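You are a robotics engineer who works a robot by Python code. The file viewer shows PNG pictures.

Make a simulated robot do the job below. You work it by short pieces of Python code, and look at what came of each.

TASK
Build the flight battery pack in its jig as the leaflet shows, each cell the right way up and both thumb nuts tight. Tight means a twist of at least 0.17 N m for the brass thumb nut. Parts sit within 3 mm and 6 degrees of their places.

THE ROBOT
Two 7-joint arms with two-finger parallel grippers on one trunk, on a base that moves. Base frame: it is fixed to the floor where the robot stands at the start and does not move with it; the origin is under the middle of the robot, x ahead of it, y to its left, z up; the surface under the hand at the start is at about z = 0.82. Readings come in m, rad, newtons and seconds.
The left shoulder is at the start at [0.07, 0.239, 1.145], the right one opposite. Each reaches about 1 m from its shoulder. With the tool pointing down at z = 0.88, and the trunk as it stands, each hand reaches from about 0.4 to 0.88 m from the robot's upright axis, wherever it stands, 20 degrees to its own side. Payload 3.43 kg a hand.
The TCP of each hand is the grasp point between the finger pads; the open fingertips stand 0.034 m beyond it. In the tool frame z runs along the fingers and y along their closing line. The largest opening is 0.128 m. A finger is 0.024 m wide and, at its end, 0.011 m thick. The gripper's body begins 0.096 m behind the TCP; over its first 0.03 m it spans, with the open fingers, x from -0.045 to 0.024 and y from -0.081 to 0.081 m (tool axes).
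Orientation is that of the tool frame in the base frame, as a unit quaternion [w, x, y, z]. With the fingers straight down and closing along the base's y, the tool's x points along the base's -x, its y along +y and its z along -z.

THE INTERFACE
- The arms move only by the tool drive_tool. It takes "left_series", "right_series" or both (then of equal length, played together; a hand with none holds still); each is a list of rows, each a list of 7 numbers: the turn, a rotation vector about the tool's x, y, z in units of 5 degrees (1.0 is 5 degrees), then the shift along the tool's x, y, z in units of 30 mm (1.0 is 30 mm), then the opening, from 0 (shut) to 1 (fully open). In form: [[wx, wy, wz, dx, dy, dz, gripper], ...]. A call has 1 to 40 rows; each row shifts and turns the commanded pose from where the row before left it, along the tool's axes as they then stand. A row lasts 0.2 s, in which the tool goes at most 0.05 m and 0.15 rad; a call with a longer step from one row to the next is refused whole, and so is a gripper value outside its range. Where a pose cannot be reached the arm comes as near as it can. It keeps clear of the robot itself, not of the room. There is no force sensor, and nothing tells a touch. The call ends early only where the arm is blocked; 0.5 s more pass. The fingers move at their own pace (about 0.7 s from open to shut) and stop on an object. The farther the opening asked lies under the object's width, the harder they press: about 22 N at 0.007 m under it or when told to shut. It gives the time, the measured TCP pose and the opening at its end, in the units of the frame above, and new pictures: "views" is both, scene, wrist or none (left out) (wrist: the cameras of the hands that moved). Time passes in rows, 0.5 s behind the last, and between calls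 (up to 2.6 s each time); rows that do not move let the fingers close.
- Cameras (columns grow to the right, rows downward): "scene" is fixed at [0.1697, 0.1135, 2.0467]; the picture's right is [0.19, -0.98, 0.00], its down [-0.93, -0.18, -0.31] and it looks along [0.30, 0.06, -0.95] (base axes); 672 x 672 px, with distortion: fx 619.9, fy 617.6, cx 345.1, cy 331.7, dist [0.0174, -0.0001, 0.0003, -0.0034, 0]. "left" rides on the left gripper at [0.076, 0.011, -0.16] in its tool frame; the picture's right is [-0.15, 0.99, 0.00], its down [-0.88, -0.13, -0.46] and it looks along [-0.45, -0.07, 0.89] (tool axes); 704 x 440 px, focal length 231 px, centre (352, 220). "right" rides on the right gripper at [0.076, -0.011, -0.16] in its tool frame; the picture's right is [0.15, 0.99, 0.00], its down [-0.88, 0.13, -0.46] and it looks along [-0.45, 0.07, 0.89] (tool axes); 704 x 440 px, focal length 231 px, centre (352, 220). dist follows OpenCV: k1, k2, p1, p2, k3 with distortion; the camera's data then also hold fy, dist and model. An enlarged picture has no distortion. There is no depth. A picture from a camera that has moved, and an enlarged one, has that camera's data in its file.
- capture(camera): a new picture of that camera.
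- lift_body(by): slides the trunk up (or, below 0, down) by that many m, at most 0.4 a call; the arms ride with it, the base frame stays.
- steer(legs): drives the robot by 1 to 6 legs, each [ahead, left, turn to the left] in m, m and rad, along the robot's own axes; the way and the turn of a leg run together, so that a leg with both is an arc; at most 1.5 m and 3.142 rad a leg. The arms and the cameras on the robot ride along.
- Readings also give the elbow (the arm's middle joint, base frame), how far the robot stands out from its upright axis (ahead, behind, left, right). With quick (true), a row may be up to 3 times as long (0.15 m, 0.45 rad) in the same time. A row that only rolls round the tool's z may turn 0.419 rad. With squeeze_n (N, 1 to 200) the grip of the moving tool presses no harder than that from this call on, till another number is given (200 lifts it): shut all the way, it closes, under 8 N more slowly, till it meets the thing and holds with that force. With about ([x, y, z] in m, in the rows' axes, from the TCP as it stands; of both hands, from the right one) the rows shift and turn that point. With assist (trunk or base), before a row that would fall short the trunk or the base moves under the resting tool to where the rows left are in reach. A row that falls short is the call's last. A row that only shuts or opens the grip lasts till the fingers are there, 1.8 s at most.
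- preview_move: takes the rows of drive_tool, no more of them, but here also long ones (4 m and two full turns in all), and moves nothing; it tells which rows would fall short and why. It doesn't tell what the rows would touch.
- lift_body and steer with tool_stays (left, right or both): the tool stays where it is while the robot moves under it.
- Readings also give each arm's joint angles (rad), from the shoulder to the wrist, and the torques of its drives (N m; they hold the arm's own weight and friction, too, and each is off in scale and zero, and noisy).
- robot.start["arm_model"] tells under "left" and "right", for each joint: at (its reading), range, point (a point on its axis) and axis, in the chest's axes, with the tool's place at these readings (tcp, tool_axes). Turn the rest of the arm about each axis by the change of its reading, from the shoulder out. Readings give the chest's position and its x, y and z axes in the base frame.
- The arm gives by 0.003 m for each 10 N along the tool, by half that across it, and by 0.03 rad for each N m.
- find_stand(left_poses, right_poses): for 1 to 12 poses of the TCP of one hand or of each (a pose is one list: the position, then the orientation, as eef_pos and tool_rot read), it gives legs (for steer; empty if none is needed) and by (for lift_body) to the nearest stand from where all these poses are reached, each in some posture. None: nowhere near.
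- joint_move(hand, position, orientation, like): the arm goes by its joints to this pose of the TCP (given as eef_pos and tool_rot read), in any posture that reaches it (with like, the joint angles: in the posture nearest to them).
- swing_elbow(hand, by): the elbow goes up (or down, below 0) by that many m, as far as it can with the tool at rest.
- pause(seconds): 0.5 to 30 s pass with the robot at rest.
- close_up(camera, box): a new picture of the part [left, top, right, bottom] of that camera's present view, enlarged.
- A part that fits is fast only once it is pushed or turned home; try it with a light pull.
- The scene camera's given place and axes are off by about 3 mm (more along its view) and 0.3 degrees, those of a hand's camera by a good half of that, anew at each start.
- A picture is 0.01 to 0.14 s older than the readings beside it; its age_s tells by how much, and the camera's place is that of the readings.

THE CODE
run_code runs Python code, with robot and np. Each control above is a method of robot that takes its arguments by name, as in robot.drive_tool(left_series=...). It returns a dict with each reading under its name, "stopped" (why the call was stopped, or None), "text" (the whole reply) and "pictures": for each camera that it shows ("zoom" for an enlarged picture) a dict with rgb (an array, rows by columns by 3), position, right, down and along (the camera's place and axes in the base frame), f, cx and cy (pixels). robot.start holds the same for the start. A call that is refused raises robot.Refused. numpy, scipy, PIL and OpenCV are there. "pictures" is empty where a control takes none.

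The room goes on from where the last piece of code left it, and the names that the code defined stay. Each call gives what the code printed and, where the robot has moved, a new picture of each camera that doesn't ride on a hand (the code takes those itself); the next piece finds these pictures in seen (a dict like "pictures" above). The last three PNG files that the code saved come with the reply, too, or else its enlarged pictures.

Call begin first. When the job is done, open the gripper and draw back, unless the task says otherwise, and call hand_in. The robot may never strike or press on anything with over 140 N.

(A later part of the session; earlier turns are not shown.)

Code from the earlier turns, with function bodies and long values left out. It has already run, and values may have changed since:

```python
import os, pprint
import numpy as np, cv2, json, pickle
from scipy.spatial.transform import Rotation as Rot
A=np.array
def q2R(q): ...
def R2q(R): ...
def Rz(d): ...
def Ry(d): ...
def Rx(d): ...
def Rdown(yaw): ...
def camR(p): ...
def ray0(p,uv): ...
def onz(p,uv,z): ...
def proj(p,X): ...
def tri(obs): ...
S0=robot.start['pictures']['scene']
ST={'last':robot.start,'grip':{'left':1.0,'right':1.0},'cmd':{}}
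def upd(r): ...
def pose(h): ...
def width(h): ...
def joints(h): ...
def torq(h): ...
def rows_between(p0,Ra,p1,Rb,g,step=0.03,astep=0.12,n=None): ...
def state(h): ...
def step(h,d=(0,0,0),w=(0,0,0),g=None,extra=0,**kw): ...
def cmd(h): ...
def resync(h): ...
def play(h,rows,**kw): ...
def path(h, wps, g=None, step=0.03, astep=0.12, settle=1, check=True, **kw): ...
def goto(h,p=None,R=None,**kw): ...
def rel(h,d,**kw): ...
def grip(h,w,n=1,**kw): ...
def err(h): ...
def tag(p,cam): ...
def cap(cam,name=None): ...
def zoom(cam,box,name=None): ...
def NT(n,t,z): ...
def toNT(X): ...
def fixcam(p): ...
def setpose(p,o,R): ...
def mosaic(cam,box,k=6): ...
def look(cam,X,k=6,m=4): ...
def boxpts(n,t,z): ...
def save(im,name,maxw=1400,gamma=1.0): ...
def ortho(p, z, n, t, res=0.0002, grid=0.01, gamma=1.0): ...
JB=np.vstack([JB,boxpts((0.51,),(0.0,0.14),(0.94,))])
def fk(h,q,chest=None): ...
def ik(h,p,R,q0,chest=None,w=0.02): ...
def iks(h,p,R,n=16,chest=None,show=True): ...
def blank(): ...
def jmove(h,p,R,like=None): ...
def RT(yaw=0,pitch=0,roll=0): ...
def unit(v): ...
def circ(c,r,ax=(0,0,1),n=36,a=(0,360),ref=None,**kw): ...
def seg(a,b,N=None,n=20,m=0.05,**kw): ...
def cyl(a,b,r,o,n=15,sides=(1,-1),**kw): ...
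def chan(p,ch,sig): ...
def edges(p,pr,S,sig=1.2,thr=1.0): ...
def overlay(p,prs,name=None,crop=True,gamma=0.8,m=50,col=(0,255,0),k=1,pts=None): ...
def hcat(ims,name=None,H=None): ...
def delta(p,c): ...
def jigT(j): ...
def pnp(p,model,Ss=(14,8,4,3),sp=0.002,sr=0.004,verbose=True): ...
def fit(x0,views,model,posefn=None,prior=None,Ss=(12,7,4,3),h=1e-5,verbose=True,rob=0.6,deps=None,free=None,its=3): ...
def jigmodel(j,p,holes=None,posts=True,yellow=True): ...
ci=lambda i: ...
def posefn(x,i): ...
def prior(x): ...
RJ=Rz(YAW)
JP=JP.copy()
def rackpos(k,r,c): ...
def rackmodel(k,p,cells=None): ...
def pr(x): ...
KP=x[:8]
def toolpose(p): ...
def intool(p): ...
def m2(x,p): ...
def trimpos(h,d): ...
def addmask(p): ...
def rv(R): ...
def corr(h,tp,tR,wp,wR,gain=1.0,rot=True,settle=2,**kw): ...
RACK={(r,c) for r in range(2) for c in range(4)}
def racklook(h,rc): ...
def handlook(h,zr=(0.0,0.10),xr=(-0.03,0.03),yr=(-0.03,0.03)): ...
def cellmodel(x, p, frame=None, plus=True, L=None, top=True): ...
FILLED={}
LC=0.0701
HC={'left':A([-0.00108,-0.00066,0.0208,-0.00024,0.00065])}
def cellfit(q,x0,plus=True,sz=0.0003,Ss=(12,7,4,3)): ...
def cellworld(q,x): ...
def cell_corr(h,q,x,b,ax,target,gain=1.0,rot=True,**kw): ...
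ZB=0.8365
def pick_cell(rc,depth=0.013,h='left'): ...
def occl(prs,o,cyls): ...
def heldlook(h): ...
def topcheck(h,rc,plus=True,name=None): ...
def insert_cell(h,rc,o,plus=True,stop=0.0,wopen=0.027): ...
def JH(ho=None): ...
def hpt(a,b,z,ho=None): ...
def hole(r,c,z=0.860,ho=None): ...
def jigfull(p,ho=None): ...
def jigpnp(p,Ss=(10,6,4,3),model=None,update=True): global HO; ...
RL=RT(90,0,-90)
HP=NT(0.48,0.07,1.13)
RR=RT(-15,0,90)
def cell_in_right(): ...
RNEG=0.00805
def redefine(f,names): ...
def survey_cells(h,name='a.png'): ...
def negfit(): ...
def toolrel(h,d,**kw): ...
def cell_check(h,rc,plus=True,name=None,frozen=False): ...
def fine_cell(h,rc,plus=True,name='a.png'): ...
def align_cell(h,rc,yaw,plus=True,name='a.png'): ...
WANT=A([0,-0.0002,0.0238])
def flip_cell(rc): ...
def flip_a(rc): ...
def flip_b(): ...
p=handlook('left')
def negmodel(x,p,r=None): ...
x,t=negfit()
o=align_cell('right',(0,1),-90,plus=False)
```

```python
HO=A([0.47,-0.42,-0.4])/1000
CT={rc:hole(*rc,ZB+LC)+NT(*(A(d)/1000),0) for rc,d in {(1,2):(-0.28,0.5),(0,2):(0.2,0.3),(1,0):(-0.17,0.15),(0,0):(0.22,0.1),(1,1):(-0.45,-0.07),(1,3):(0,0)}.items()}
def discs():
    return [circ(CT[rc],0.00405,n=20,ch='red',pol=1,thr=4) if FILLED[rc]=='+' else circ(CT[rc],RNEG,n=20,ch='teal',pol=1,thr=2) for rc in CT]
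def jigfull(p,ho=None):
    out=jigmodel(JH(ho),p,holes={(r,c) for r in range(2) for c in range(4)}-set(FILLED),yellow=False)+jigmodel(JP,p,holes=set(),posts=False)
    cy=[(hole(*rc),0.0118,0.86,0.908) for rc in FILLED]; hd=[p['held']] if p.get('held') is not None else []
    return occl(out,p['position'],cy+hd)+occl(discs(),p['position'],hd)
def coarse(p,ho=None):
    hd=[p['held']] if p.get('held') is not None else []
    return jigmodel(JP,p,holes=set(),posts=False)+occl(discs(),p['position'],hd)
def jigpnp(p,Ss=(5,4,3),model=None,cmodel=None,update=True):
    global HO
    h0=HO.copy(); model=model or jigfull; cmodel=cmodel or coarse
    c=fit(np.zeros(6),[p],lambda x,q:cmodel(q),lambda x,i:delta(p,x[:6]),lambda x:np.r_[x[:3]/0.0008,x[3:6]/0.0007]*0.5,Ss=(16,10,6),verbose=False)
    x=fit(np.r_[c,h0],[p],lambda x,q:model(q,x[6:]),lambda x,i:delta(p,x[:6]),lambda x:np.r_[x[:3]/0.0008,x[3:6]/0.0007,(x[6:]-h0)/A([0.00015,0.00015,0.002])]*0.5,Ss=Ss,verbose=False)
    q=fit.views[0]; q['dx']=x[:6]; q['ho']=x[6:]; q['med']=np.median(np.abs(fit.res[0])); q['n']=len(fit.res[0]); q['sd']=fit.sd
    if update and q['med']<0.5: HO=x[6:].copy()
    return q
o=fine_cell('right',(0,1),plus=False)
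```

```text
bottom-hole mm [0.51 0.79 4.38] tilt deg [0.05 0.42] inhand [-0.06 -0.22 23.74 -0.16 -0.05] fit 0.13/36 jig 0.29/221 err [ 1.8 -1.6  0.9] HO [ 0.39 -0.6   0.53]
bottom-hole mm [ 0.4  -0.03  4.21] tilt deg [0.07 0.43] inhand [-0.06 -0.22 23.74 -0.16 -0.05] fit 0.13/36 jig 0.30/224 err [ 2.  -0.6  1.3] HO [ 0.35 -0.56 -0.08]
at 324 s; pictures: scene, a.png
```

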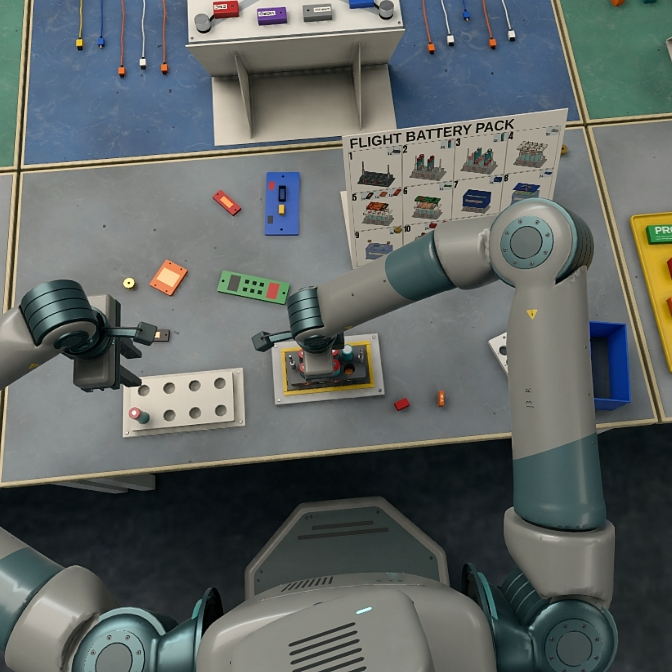

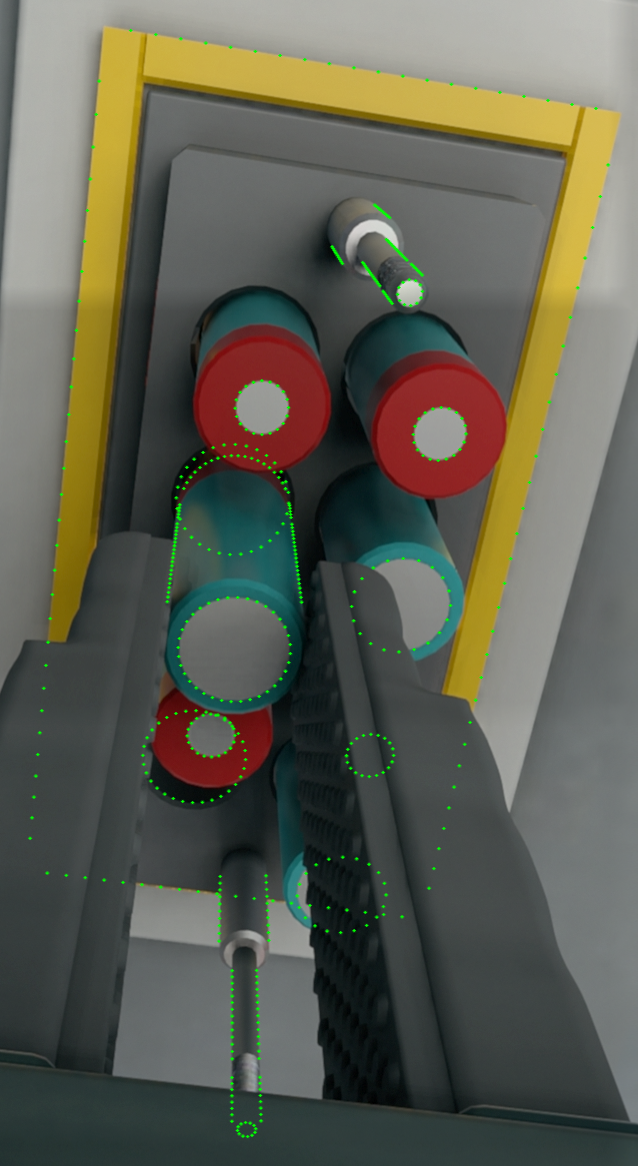

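```python
insert_cell('right',(0,1),o,plus=False,stop=0.0118,wopen=0.025)
goto('right',NT(0.50,0.06,1.03),RT(-45),settle=2); q,out=survey_cells('right'); CT.update(out)
```

```text
top-hole mm [ 0.41 -0.23 17.11] slip [-0.    0.    0.25] err [ 2.  -1.2  1.1] w 0.0197 tq [26.83  1.04  6.93 -1.06 -0.12 -0.16  0.17]
top-hole mm [ 0.6   0.24 11.66] slip [-0.   -0.01  0.24] err [2.8 0.9 1. ] w 0.0197 tq [27.22  1.42  7.61 -1.26 -0.13 -0.29  0.01]
(1, 2) + [-0.22  0.6   0.01] 24
(0, 2) + [0.26 0.4  0.01] 24
(1, 0) + [-0.09  0.23  0.01] 24
(0, 0) + [0.3  0.19 0.01] 24
(1, 1) - [-0.43 -0.03 -0.  ] 30
(1, 3) - [-0.27  0.87 -0.  ] 18
(0, 1) - [-0.06  0.39 -0.01] 30
HO [ 0.405  -0.5063 -0.461 ]
at 331 s; pictures: scene, a.png
```

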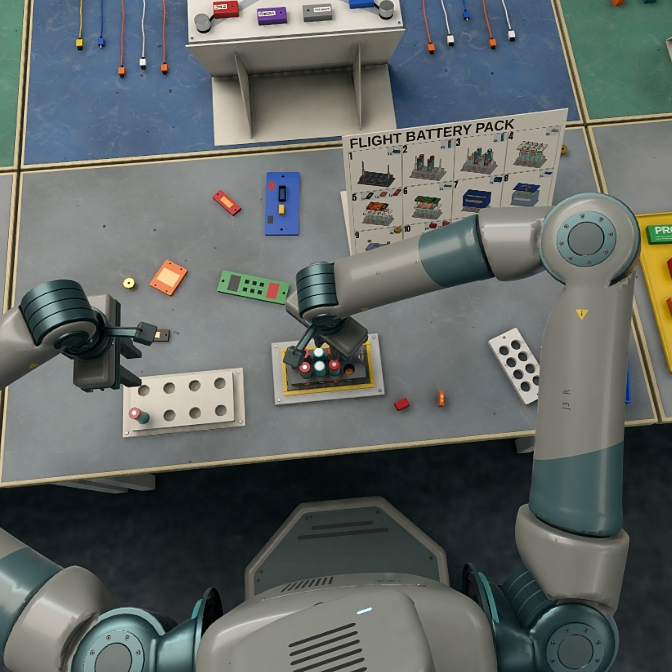

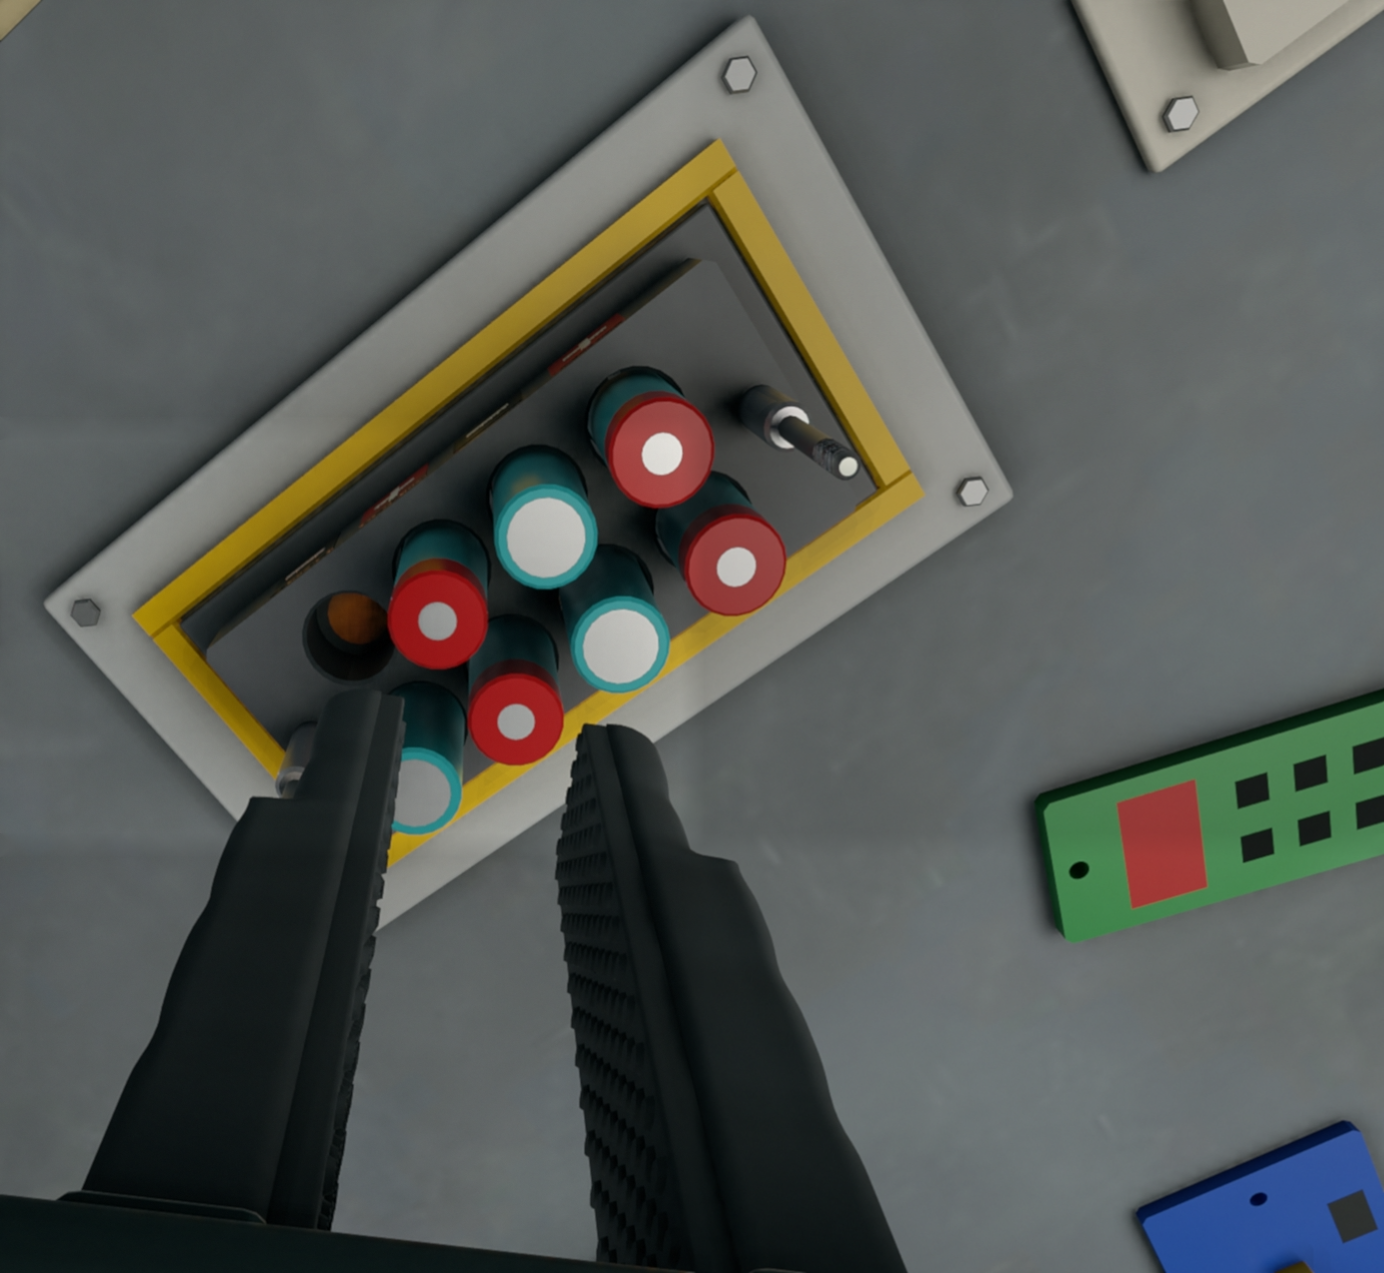

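```python
def pick_cell(rc,depth=0.013,h='left'):
    X=rackpos(KP,*rc); grip(h,0.034)
    path(h,[(X+A([0,0,0.12]),RT(90)),(X+A([0,0,0.034+0.012])+NT(0.002,0,0),RT(90))],settle=2)
    for i in range(3):
        q=racklook(h,rc); tp,tR=toolpose(q); e=toNT(tp-X)
        print('pick',np.round(e*1000,2),np.round(toNT(rv(tR@RT(90).T)),2),'%.2f'%q['med'])
        assert q['med']<0.6 and np.abs(e[:2]).max()<0.005
        if np.abs(e[:2]).max()<0.0015: break
        corr(h,tp,tR,X+A([0,0,0.034+0.008]),RT(90))
    corr(h,tp,tR,X+A([0,0,0.034-depth]),RT(90),step=0.01)
    for i in range(3):
        q=racklook(h,rc); tp,tR=toolpose(q); e=toNT(tp-X); print('pick',np.round(e*1000,2),'%.2f'%q['med'])
        if abs(e[0])<0.0007 and abs(e[1])<0.0015 and abs(e[2]-0.034+depth)<0.0015: break
        corr(h,tp,tR,X+A([0,0,0.034-depth]),RT(90),gain=0.7)
    a=tR.T@(X-tp)
    grip(h,0,n=2); assert 0.018<width(h)<0.022,width(h)
    rel(h,[0,0,0.027],step=0.007,settle=0); goto(h,A([X[0],X[1],1.06]),None,settle=1); RACK.discard(rc)
    HC[h]=np.r_[a,0,0]
    p=handlook(h); x,m,n=cellfit(p,HC[h]); HC[h]=x; print('in hand',np.round(x*1000,2),m,n,width(h))
    return p
flip_a((0,0)); flip_b()
o=align_cell('right',(0,3),-90,plus=False)
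```

```text
pick [-0.19 -1.07 40.02] [-0.35  0.16  0.12] 0.11
pick [ 0.23 -0.84 12.95] 0.24
in hand [-0.9  -0.63 12.95 -0.02  0.11] 0.09146281980547047 48 0.0201
elbows [0.2785 0.6159 1.0423] [ 0.2325 -0.5551  1.1713]
neg [ 0.2   2.29 49.06  0.33  0.07] [-0.91  1.12 49.18  0.37  0.03] 0.21
neg [-0.96 -1.   23.43  0.28  0.04] [ 0.33 -1.33 24.32  0.39  0.  ] 0.35
neg [ 0.77 -0.76 23.46  0.33  0.12] [ 0.37 -0.62 24.02  0.4   0.07] 0.25
neg [ 0.85  0.21 24.18  1.4   1.59] [ 0.21 -0.21 24.04  1.35  1.51] 0.30
level [ 0.23 -0.19 24.02  0.19  0.19] 0.39143875568595016 78
down [ 0.43 -0.21 24.05  0.13 -0.42] 0.2462250566359903 80
bottom-hole mm [ 1.73  1.03 65.87] tilt deg [ 0.02 -0.04] inhand [ 0.33 -0.2  24.04  0.16 -0.12] fit 0.23/36 jig 0.23/313 err [1.8 2.1 0.4] HO [ 0.33 -0.42 -0.54]
bottom-hole mm [ 1.98 -1.48  5.56] tilt deg [-0.07 -0.06] inhand [ 0.33 -0.2  24.04  0.16 -0.12] fit 0.22/36 jig 0.27/297 err [1.8 0.3 1.2] HO [ 0.41 -0.39  0.19]
bottom-hole mm [ 0.69 -0.26  4.25] tilt deg [-0.08 -0.05] inhand [ 0.33 -0.2  24.04  0.16 -0.12] fit 0.21/36 jig 0.27/296 err [ 4.3  0.6 -0.1] HO [ 0.46 -0.39  0.72]
bottom-hole mm [-0.46 -0.08  4.17] tilt deg [-0.07 -0.03] inhand [ 0.33 -0.2  24.04  0.16 -0.12] fit 0.28/36 jig 0.29/293 err [3.6 0.3 0. ] HO [ 0.43 -0.4   0.11]
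at 368 s; pictures: scene, c.png, b.png, a.png
```

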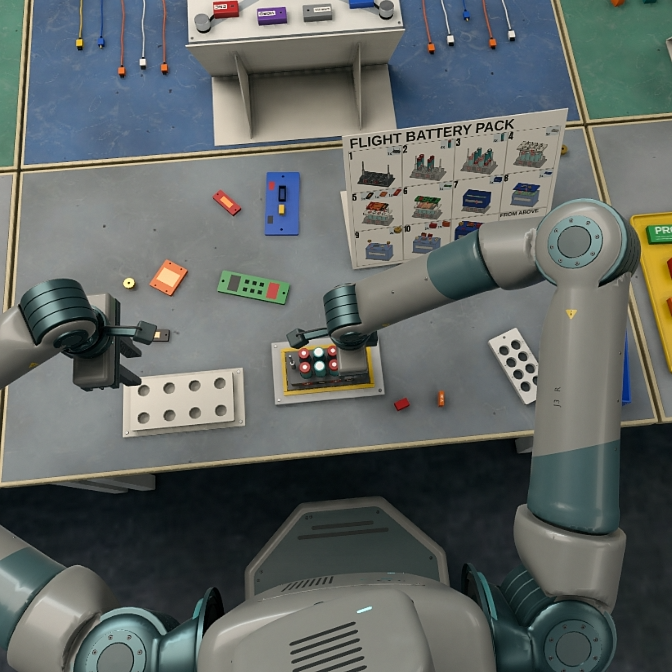

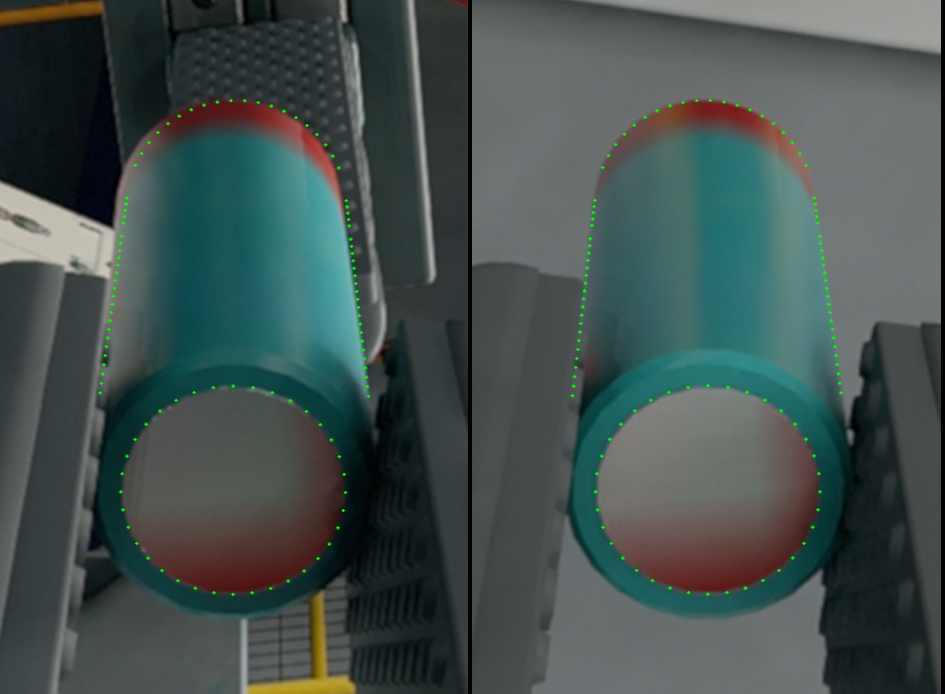

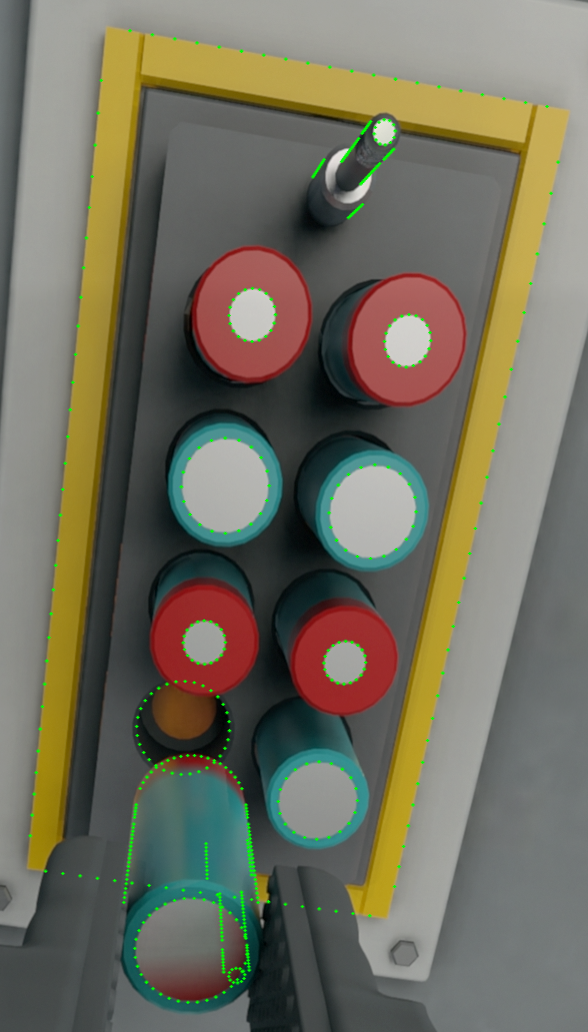

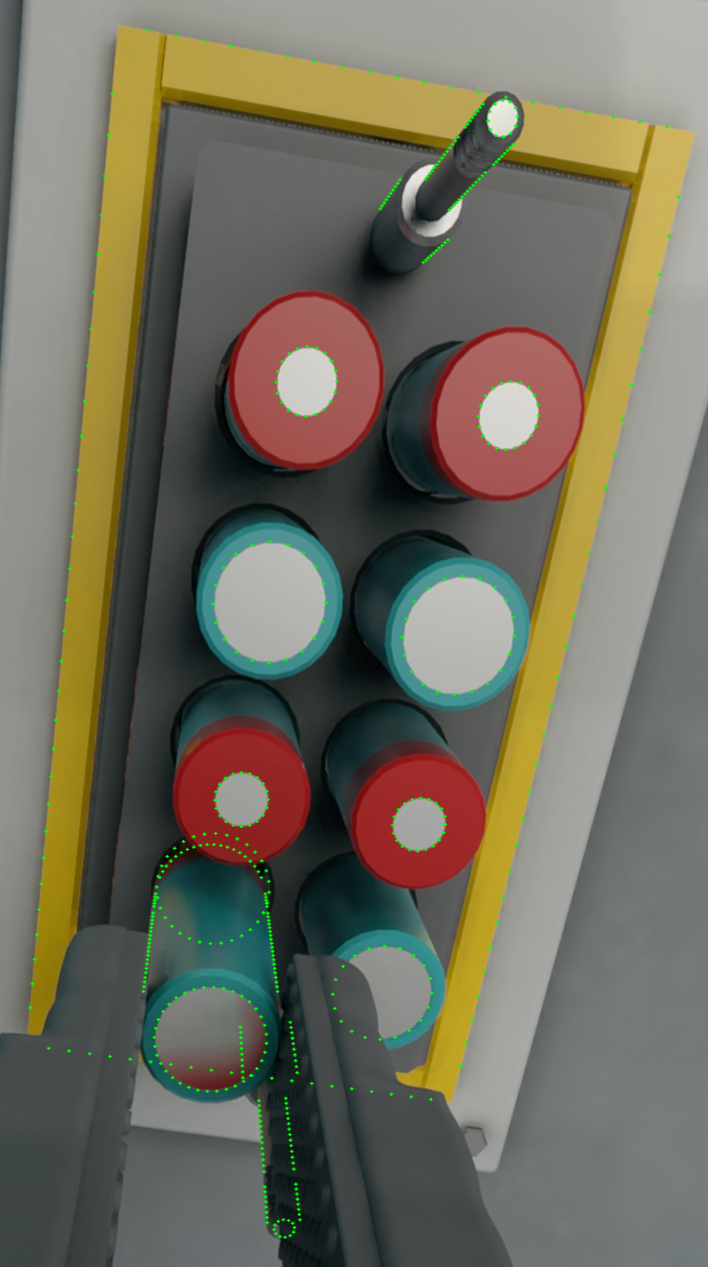

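```python
insert_cell('right',(0,3),o,plus=False,stop=0.0116,wopen=0.025)
grip('right',0.09)
goto('right',NT(0.50,0.07,1.03),RT(0),settle=2); q1,out=survey_cells('right'); CT.update(out)
goto('right',NT(0.50,-0.05,1.02),RT(0,0,25),settle=2); q2=jigpnp(addmask(look('right',JB)))
for rc in sorted(FILLED):
    x0=hole(*rc,ZB+LC)
    m=lambda x,p:[circ(x,0.00405,n=24,ch='red',pol=1,thr=4)] if FILLED[rc]=='+' else [circ(x,RNEG,n=30,ch='teal',pol=1,thr=2)]
    x=fit(CT[rc],[q1,q2],m,Ss=(12,7,4,3),verbose=False); print(rc,FILLED[rc],np.round(toNT(x-x0)*1000,2))
save(q2,'b.png')
```

```text
top-hole mm [-0.56  0.06 18.35] slip [-0.03 -0.01  0.36] err [1.3 2.5 0.8] w 0.0199 tq [25.25  0.51  7.15 -0.41  0.47 -0.24  0.02]
top-hole mm [-0.86  0.08 11.53] slip [-0.03 -0.02  0.38] err [1.5 0.5 1.6] w 0.0199 tq [25.87  0.99  7.16 -0.72  0.18 -0.13  0.01]
(1, 2) + [-0.31  0.37  0.01] 24
(0, 2) + [0.14 0.14 0.01] 24
(1, 0) + [-0.21  0.01  0.01] 24
(0, 0) + [ 0.17 -0.07  0.01] 24
(1, 1) - [-0.54 -0.26  0.  ] 30
(1, 3) - [-0.34  0.65  0.  ] 30
(0, 1) - [-0.19  0.13 -0.01] 30
(0, 3) - [-0.44  0.32 -0.02] 30
HO [ 0.5007 -0.2668 -2.3282]
(0, 0) + [ 0.23 -0.56 -0.11]
(0, 1) - [-0.14 -0.38 -0.01]
(0, 2) + [ 0.21 -0.38  0.04]
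(0, 3) - [-0.35 -0.13 -0.1 ]
(1, 0) + [-0.15 -0.44 -0.12]
(1, 1) - [-0.48 -0.74 -0.1 ]
(1, 2) + [-0.26 -0.11 -0.  ]
(1, 3) - [-0.27  0.18  0.  ]
at 381 s; pictures: scene, a.png, b.png
```

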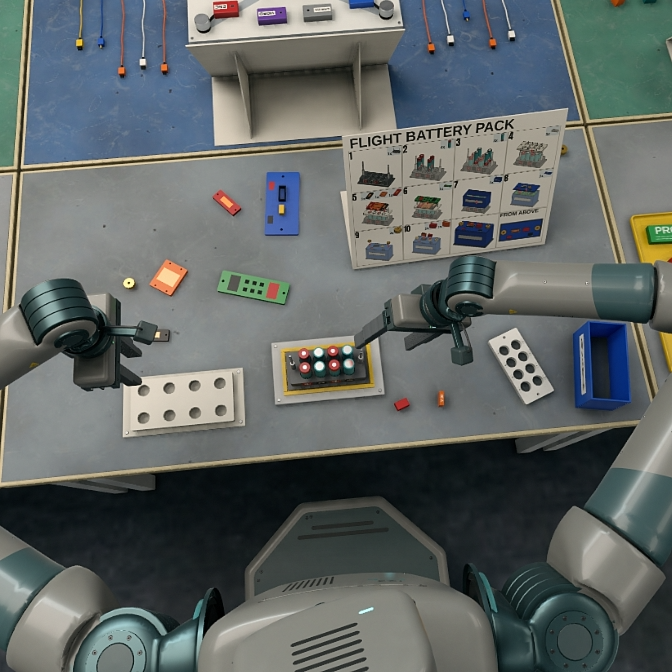

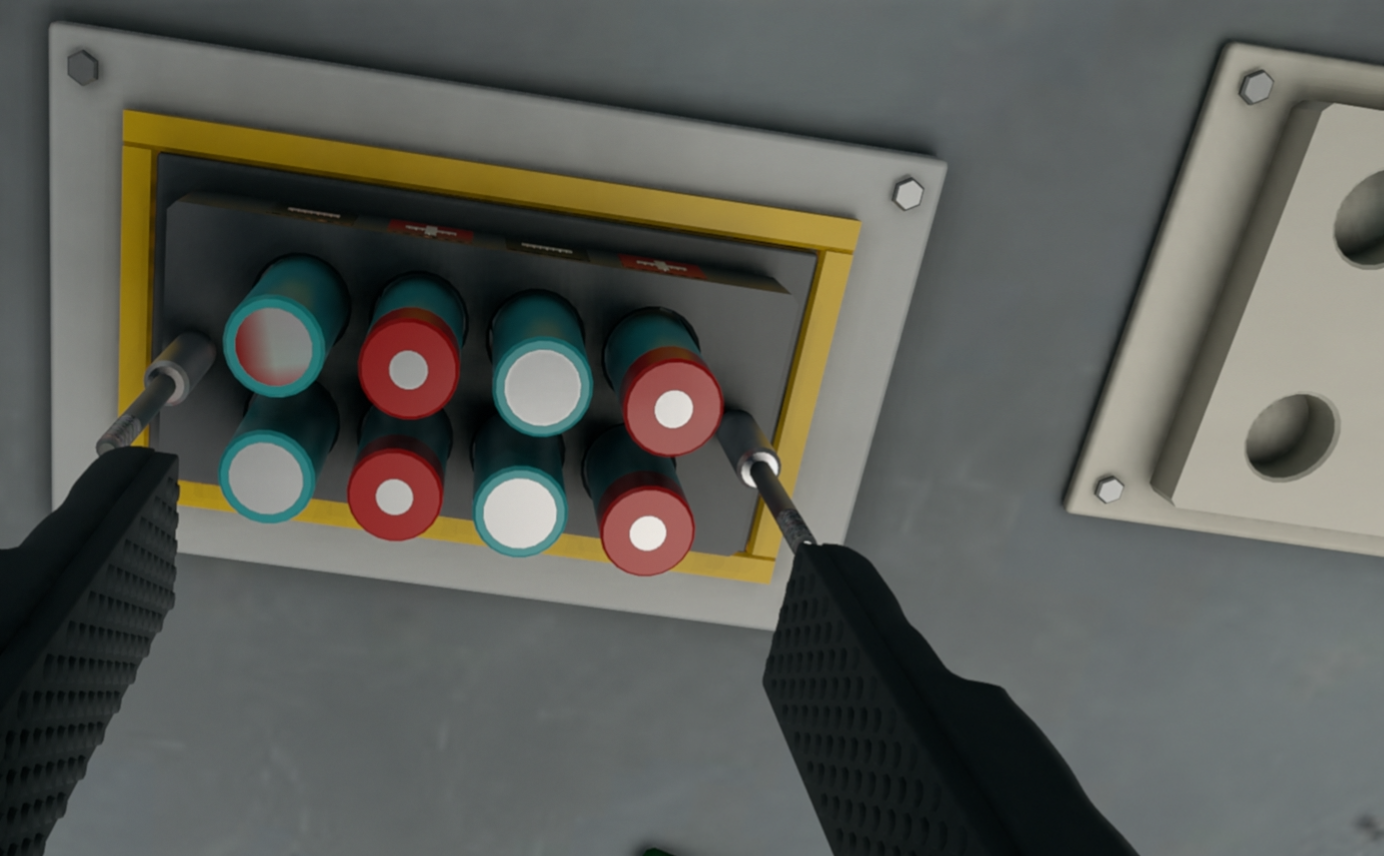

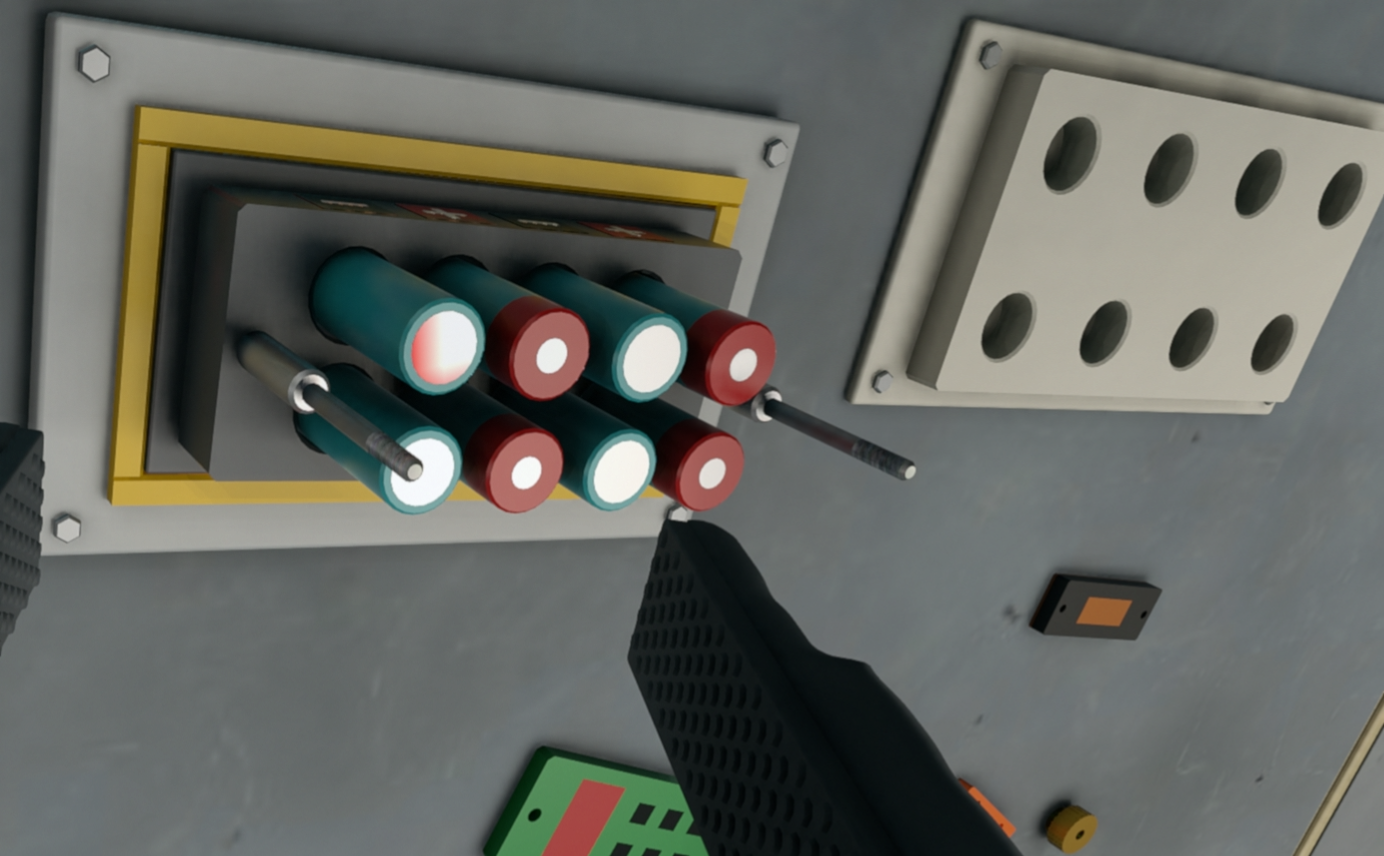

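```python
grip('right',0.128)
W0=toNT(onz(fixcam(dict(S0,cam='scene')),(521,366),0.835)); print(W0)
WB=boxpts((W0[0]-.09,W0[0]+.09),(W0[1]-.07,W0[1]+.07),(0.82,0.85))
VW=[]
for (dn,dt,z,yaw,pi,ro) in [(0.0,0.04,1.02,-60,0,0),(0.0,-0.02,0.99,-60,0,0),(-0.01,0.0,1.0,0,0,0),(0.05,0.0,0.99,0,0,0),(0.0,0,1.0,-60,0,-25)]:
    goto('right',NT(W0[0]+dn,W0[1]+dt,z),RT(yaw,pi,ro),settle=3); state('right')
    VW.append(addmask(look('right',WB)))
save(VW[1],'a.png'); save(VW[4],'b.png'); save(ortho(VW[3],0.835,(W0[0]-.09,W0[0]+.09),(W0[1]-.08,W0[1]+.08)),'c.png')
```

```text
[ 0.4742 -0.322   0.835 ]
right p [ 0.5373 -0.1334  1.0211] ypr [-43.43  -0.13   0.3 ] w 0.128 q [ 2.02  1.1  -2.16  2.18 -1.52  1.31 -1.08]
right p [ 0.5537 -0.1918  0.991 ] ypr [-43.43  -0.21   0.08] w 0.128 q [ 1.94  1.23 -2.13  2.12 -1.58  1.33 -1.24]
right p [ 0.5384 -0.1758  1.0005] ypr [16.68 -0.36  0.06] w 0.128 q [ 1.9   1.22 -2.07  2.17 -1.59  1.35 -2.22]
right p [ 0.5962 -0.1579  0.9898] ypr [16.68 -0.36  0.06] w 0.128 q [ 1.84  1.11 -2.04  1.99 -1.56  1.31 -2.3 ]
right p [ 0.5477 -0.1727  1.0002] ypr [-40.93 -21.53 -12.99] w 0.128 q [ 1.86  0.96 -2.12  2.21 -1.78  1.63 -0.86]
at 392 s; pictures: scene, a.png, b.png, c.png
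```

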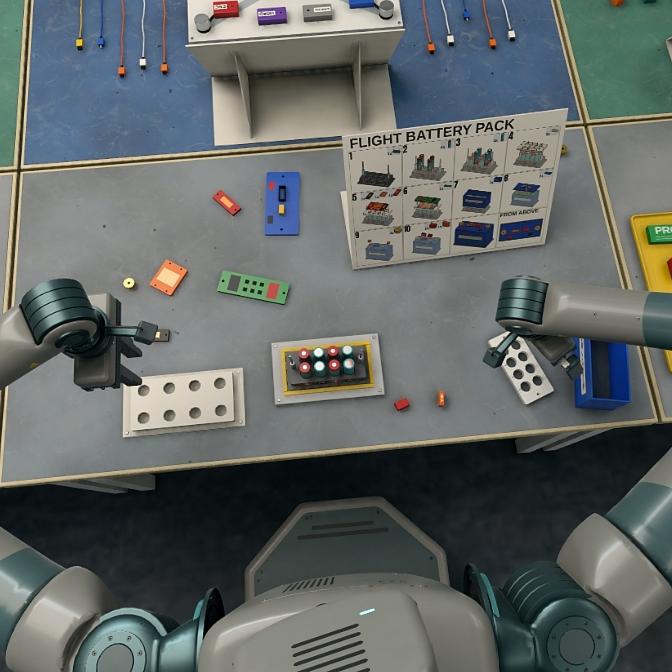

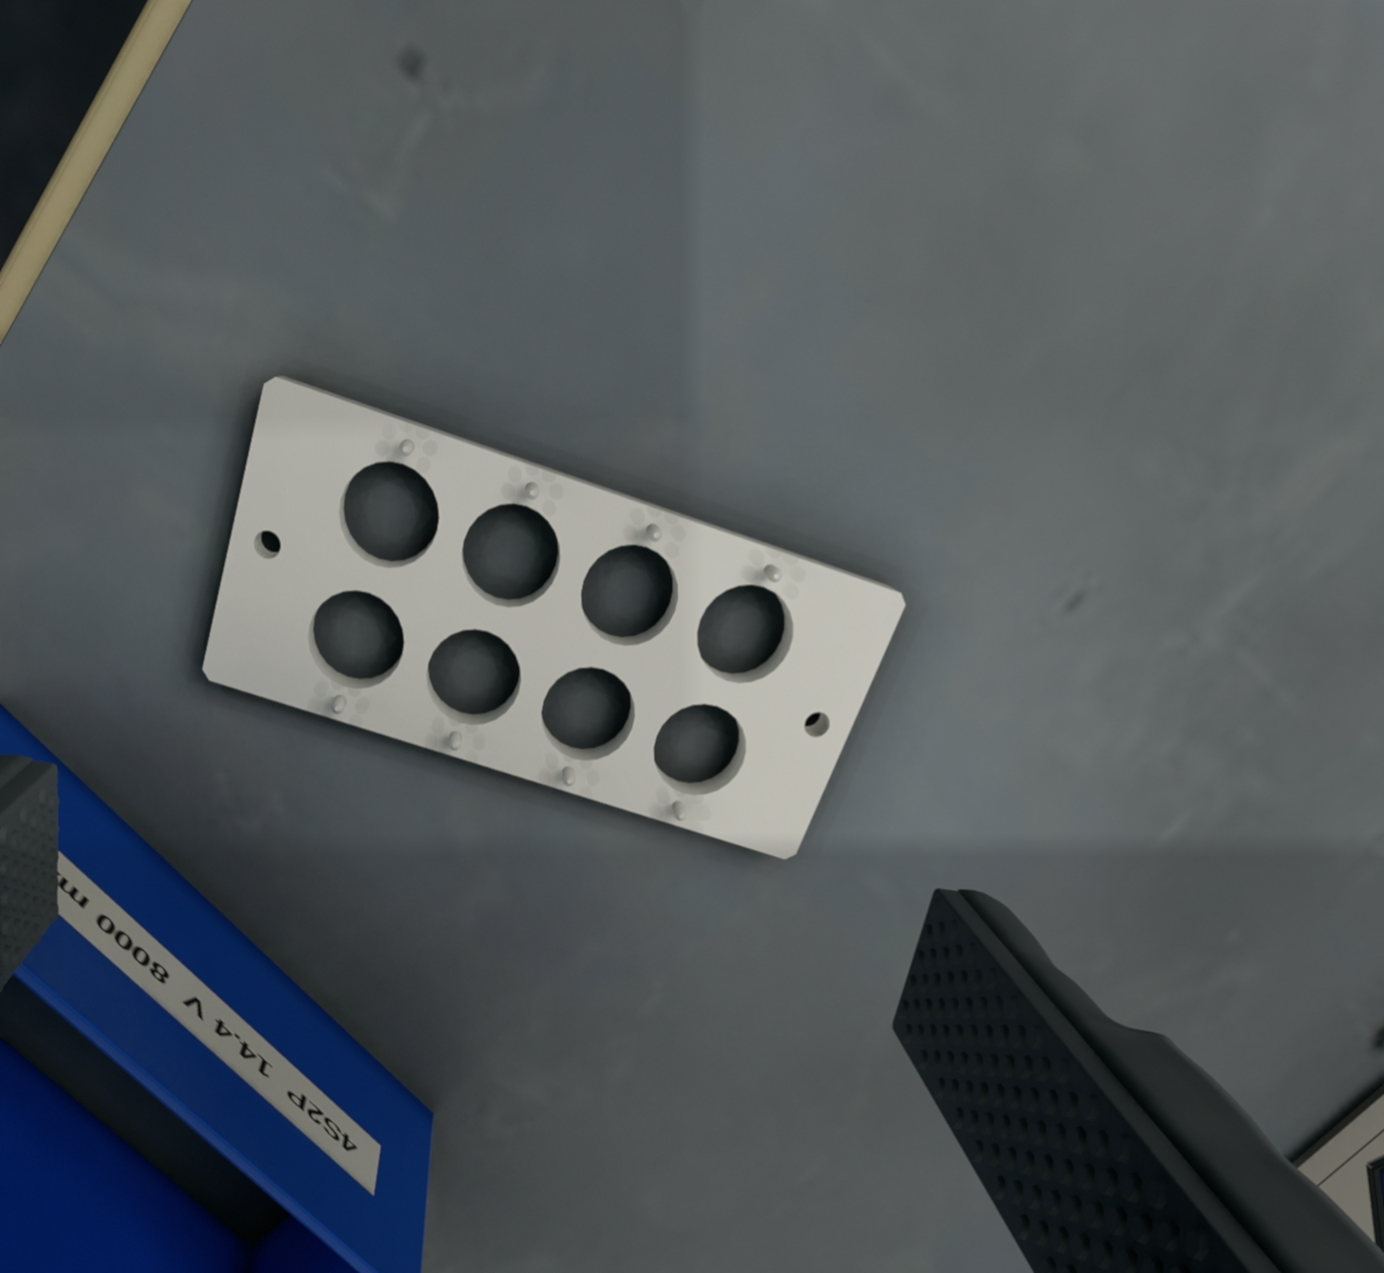

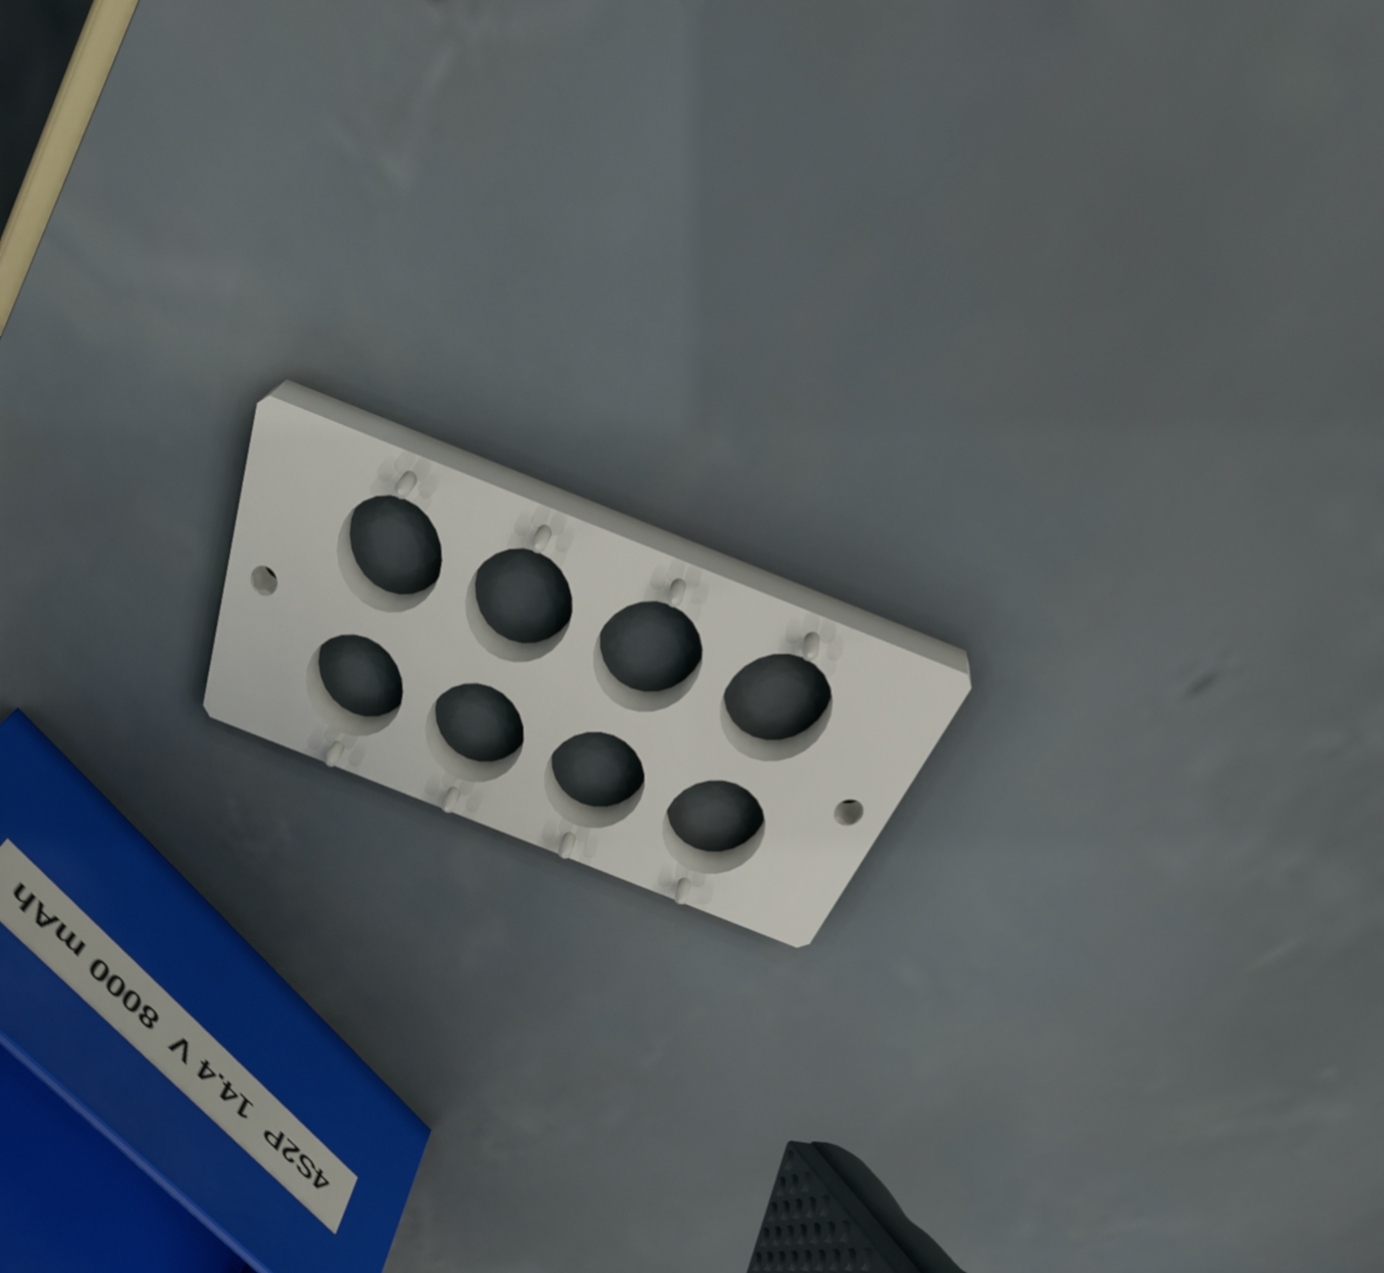

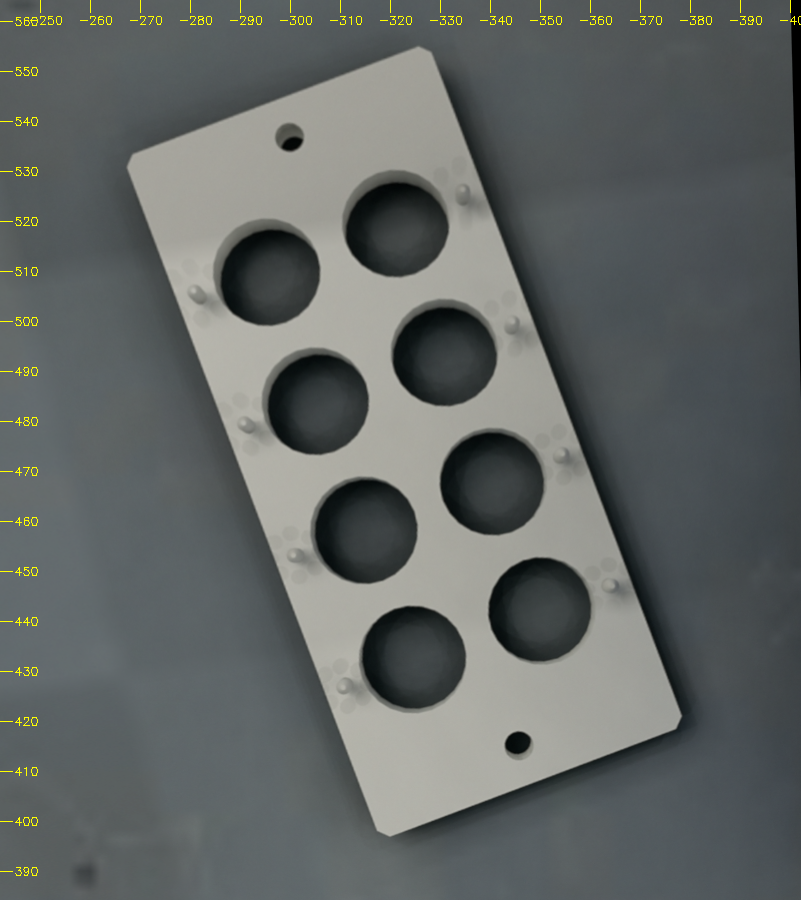

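```python
lib = r'''
def Tx(x,R0_=None):
    # x: n,t,z,yaw(rad)[,rx,ry]
    R=RJ@Rz(np.degrees(x[3]))
    if len(x)>4: R=R@Rot.from_rotvec([x[4],x[5],0]).as_matrix()
    return NT(*x[:3]),R
def rectp(c,R,x0,x1,y0,y1,z,n=(16,16),m=0.08,**kw):
    L=lambda a,b:c+R@A([a,b,z])
    return [seg(L(x1,y0),L(x1,y1),R[:,0],n[1],m,**kw),seg(L(x0,y0),L(x0,y1),-R[:,0],n[1],m,**kw),seg(L(x0,y1),L(x1,y1),R[:,1],n[0],m,**kw),seg(L(x0,y0),L(x1,y0),-R[:,1],n[0],m,**kw)]
def partmodel(sp,T,p,bottom=False):
    c,R=T; o=p['position']; ol=R.T@(o-c); out=[]; a,b=sp['a'],sp['b']; ch=sp.get('ch','rgb'); pol=sp.get('pol',0)
    n=(max(6,int(a/0.0018)),max(6,int(b/0.0018)))
    top=rectp(c,R,-a,a,-b,b,0,n); face=[ol[0]>a,ol[0]<-a,ol[1]>b,ol[1]<-b]
    for d,f in zip(top,face):
        if not f: d['ch']=ch; d['pol']=pol
        else: d['ch']='g'; d['pol']=-1; d['S']=5
        out.append(d)
    if bottom:
        for d,f in zip(rectp(c,R,-a,a,-b,b,-sp['th'],n,ch=ch,pol=pol),face): d['vis']=np.full(len(d['X']),f); out.append(d)
    for (x,y,r) in sp.get('holes',[]):
        cc=c+R@A([x,y,0]); k=int(np.clip(r/0.0005,10,20))
        out.append(circ(cc,r,R[:,2],n=k,a=(-90,90),ref=o-cc,ch='g',pol=1))
        out.append(circ(cc,r,R[:,2],n=k,a=(90,270),ref=o-cc,ch='g',pol=1,S=2 if r>0.005 or sp.get('pale') else 99))
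    for (x0,x1,y0,y1,z,ch_,pol_) in sp.get('rects',[]):
        out+=rectp(c,R,x0,x1,y0,y1,z,(max(4,int((x1-x0)/0.002)),max(4,int((y1-y0)/0.002))),0.12,ch=ch_,pol=pol_,thr=2)
    return out
def multifit(x0,views,model,sx=None,Ss=(14,8,5,3),**kw):
    nx=len(x0); N=len(views); x0=A(x0,float); sx=np.full(nx,0.02) if sx is None else A(sx)
    def pr(x): return np.concatenate([(x[:nx]-x0)/sx]+[np.r_[x[nx+6*i:nx+3+6*i]/(0.0006 if views[i]['cam']!='scene' else 0.001),x[nx+3+6*i:nx+6+6*i]/0.0008] for i in range(N)])
    x=fit(np.r_[x0,np.zeros(6*N)],views,lambda x,p:model(x[:nx],p),lambda x,i:delta(views[i],x[nx+6*i:nx+6+6*i]),pr,Ss=Ss,deps=lambda i:list(range(nx))+list(range(nx+6*i,nx+6+6*i)),**kw)
    print('x',np.round(x[:nx]*1000,2),'\nsd',np.round(fit.sd[:nx]*1000,2),'max view shift',np.round(np.abs(x[nx:].reshape(-1,6)[:,:3]).max()*1000,2))
    return x[:nx]
'''
open('lib11.py','w').write(lib); exec(lib)
h1,e=tri([(VW[1],(817,724)),(VW[4],(849,811))]); h2,e2=tri([(VW[1],(267,544)),(VW[4],(264,580))]); print(toNT(h1),toNT(h2),np.linalg.norm(h1-h2),e,e2)
for a_,b_ in [((772,574),(811,652)),((677,814),(682,896))]:
    X,e=tri([(VW[1],a_),(VW[4],b_)]); print('pin tip',toNT(X),e)
def wspec(a=0.033,b=0.074,th=0.012,r=0.011,rp=0.003): return dict(a=a,b=b,th=th,ch='g',pol=-1,pale=True,holes=[((i-.5)*0.028,(1.5-k)*0.028,r) for i in range(2) for k in range(4)]+[(0,s*0.066,rp) for s in (1,-1)])
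c=toNT((h1+h2)/2); d=toNT(h1-h2); yaw=np.arctan2(-d[0],d[1]); print(c,np.degrees(yaw))
x=multifit([*c,yaw,0.033,0.074,0.012,0.011,0.003],VW,lambda x,p:partmodel(wspec(*x[4:]),Tx(x[:4]),p,bottom=True))
XW=x[:4]; WS=wspec(*x[4:]); VWf=fit.views
overlay(VWf[4],partmodel(WS,Tx(XW),VWf[4],True),'a.png');
```

```text
[ 0.5378 -0.3     0.8301] [ 0.4141 -0.3464  0.8317] 0.13210442772604172 [0.0004 0.0004] [0.0003 0.0003]
pin tip [ 0.505  -0.2821  0.836 ] [0. 0.]
pin tip [ 0.5256 -0.336   0.8345] [0. 0.]
[ 0.476  -0.3232  0.8309] -69.44077205971769
fit n/med|r|: 508/0.11 488/0.16 469/0.15 414/0.17 503/0.19
x [  475.49  -323.04   831.04 -1209.22    33.1     74.07    11.25    10.76     2.78] 
sd [0.29 0.29 0.29 0.44 0.02 0.03 0.14 0.01 0.03] max view shift 0.86
at 392 s; pictures: a.png
```

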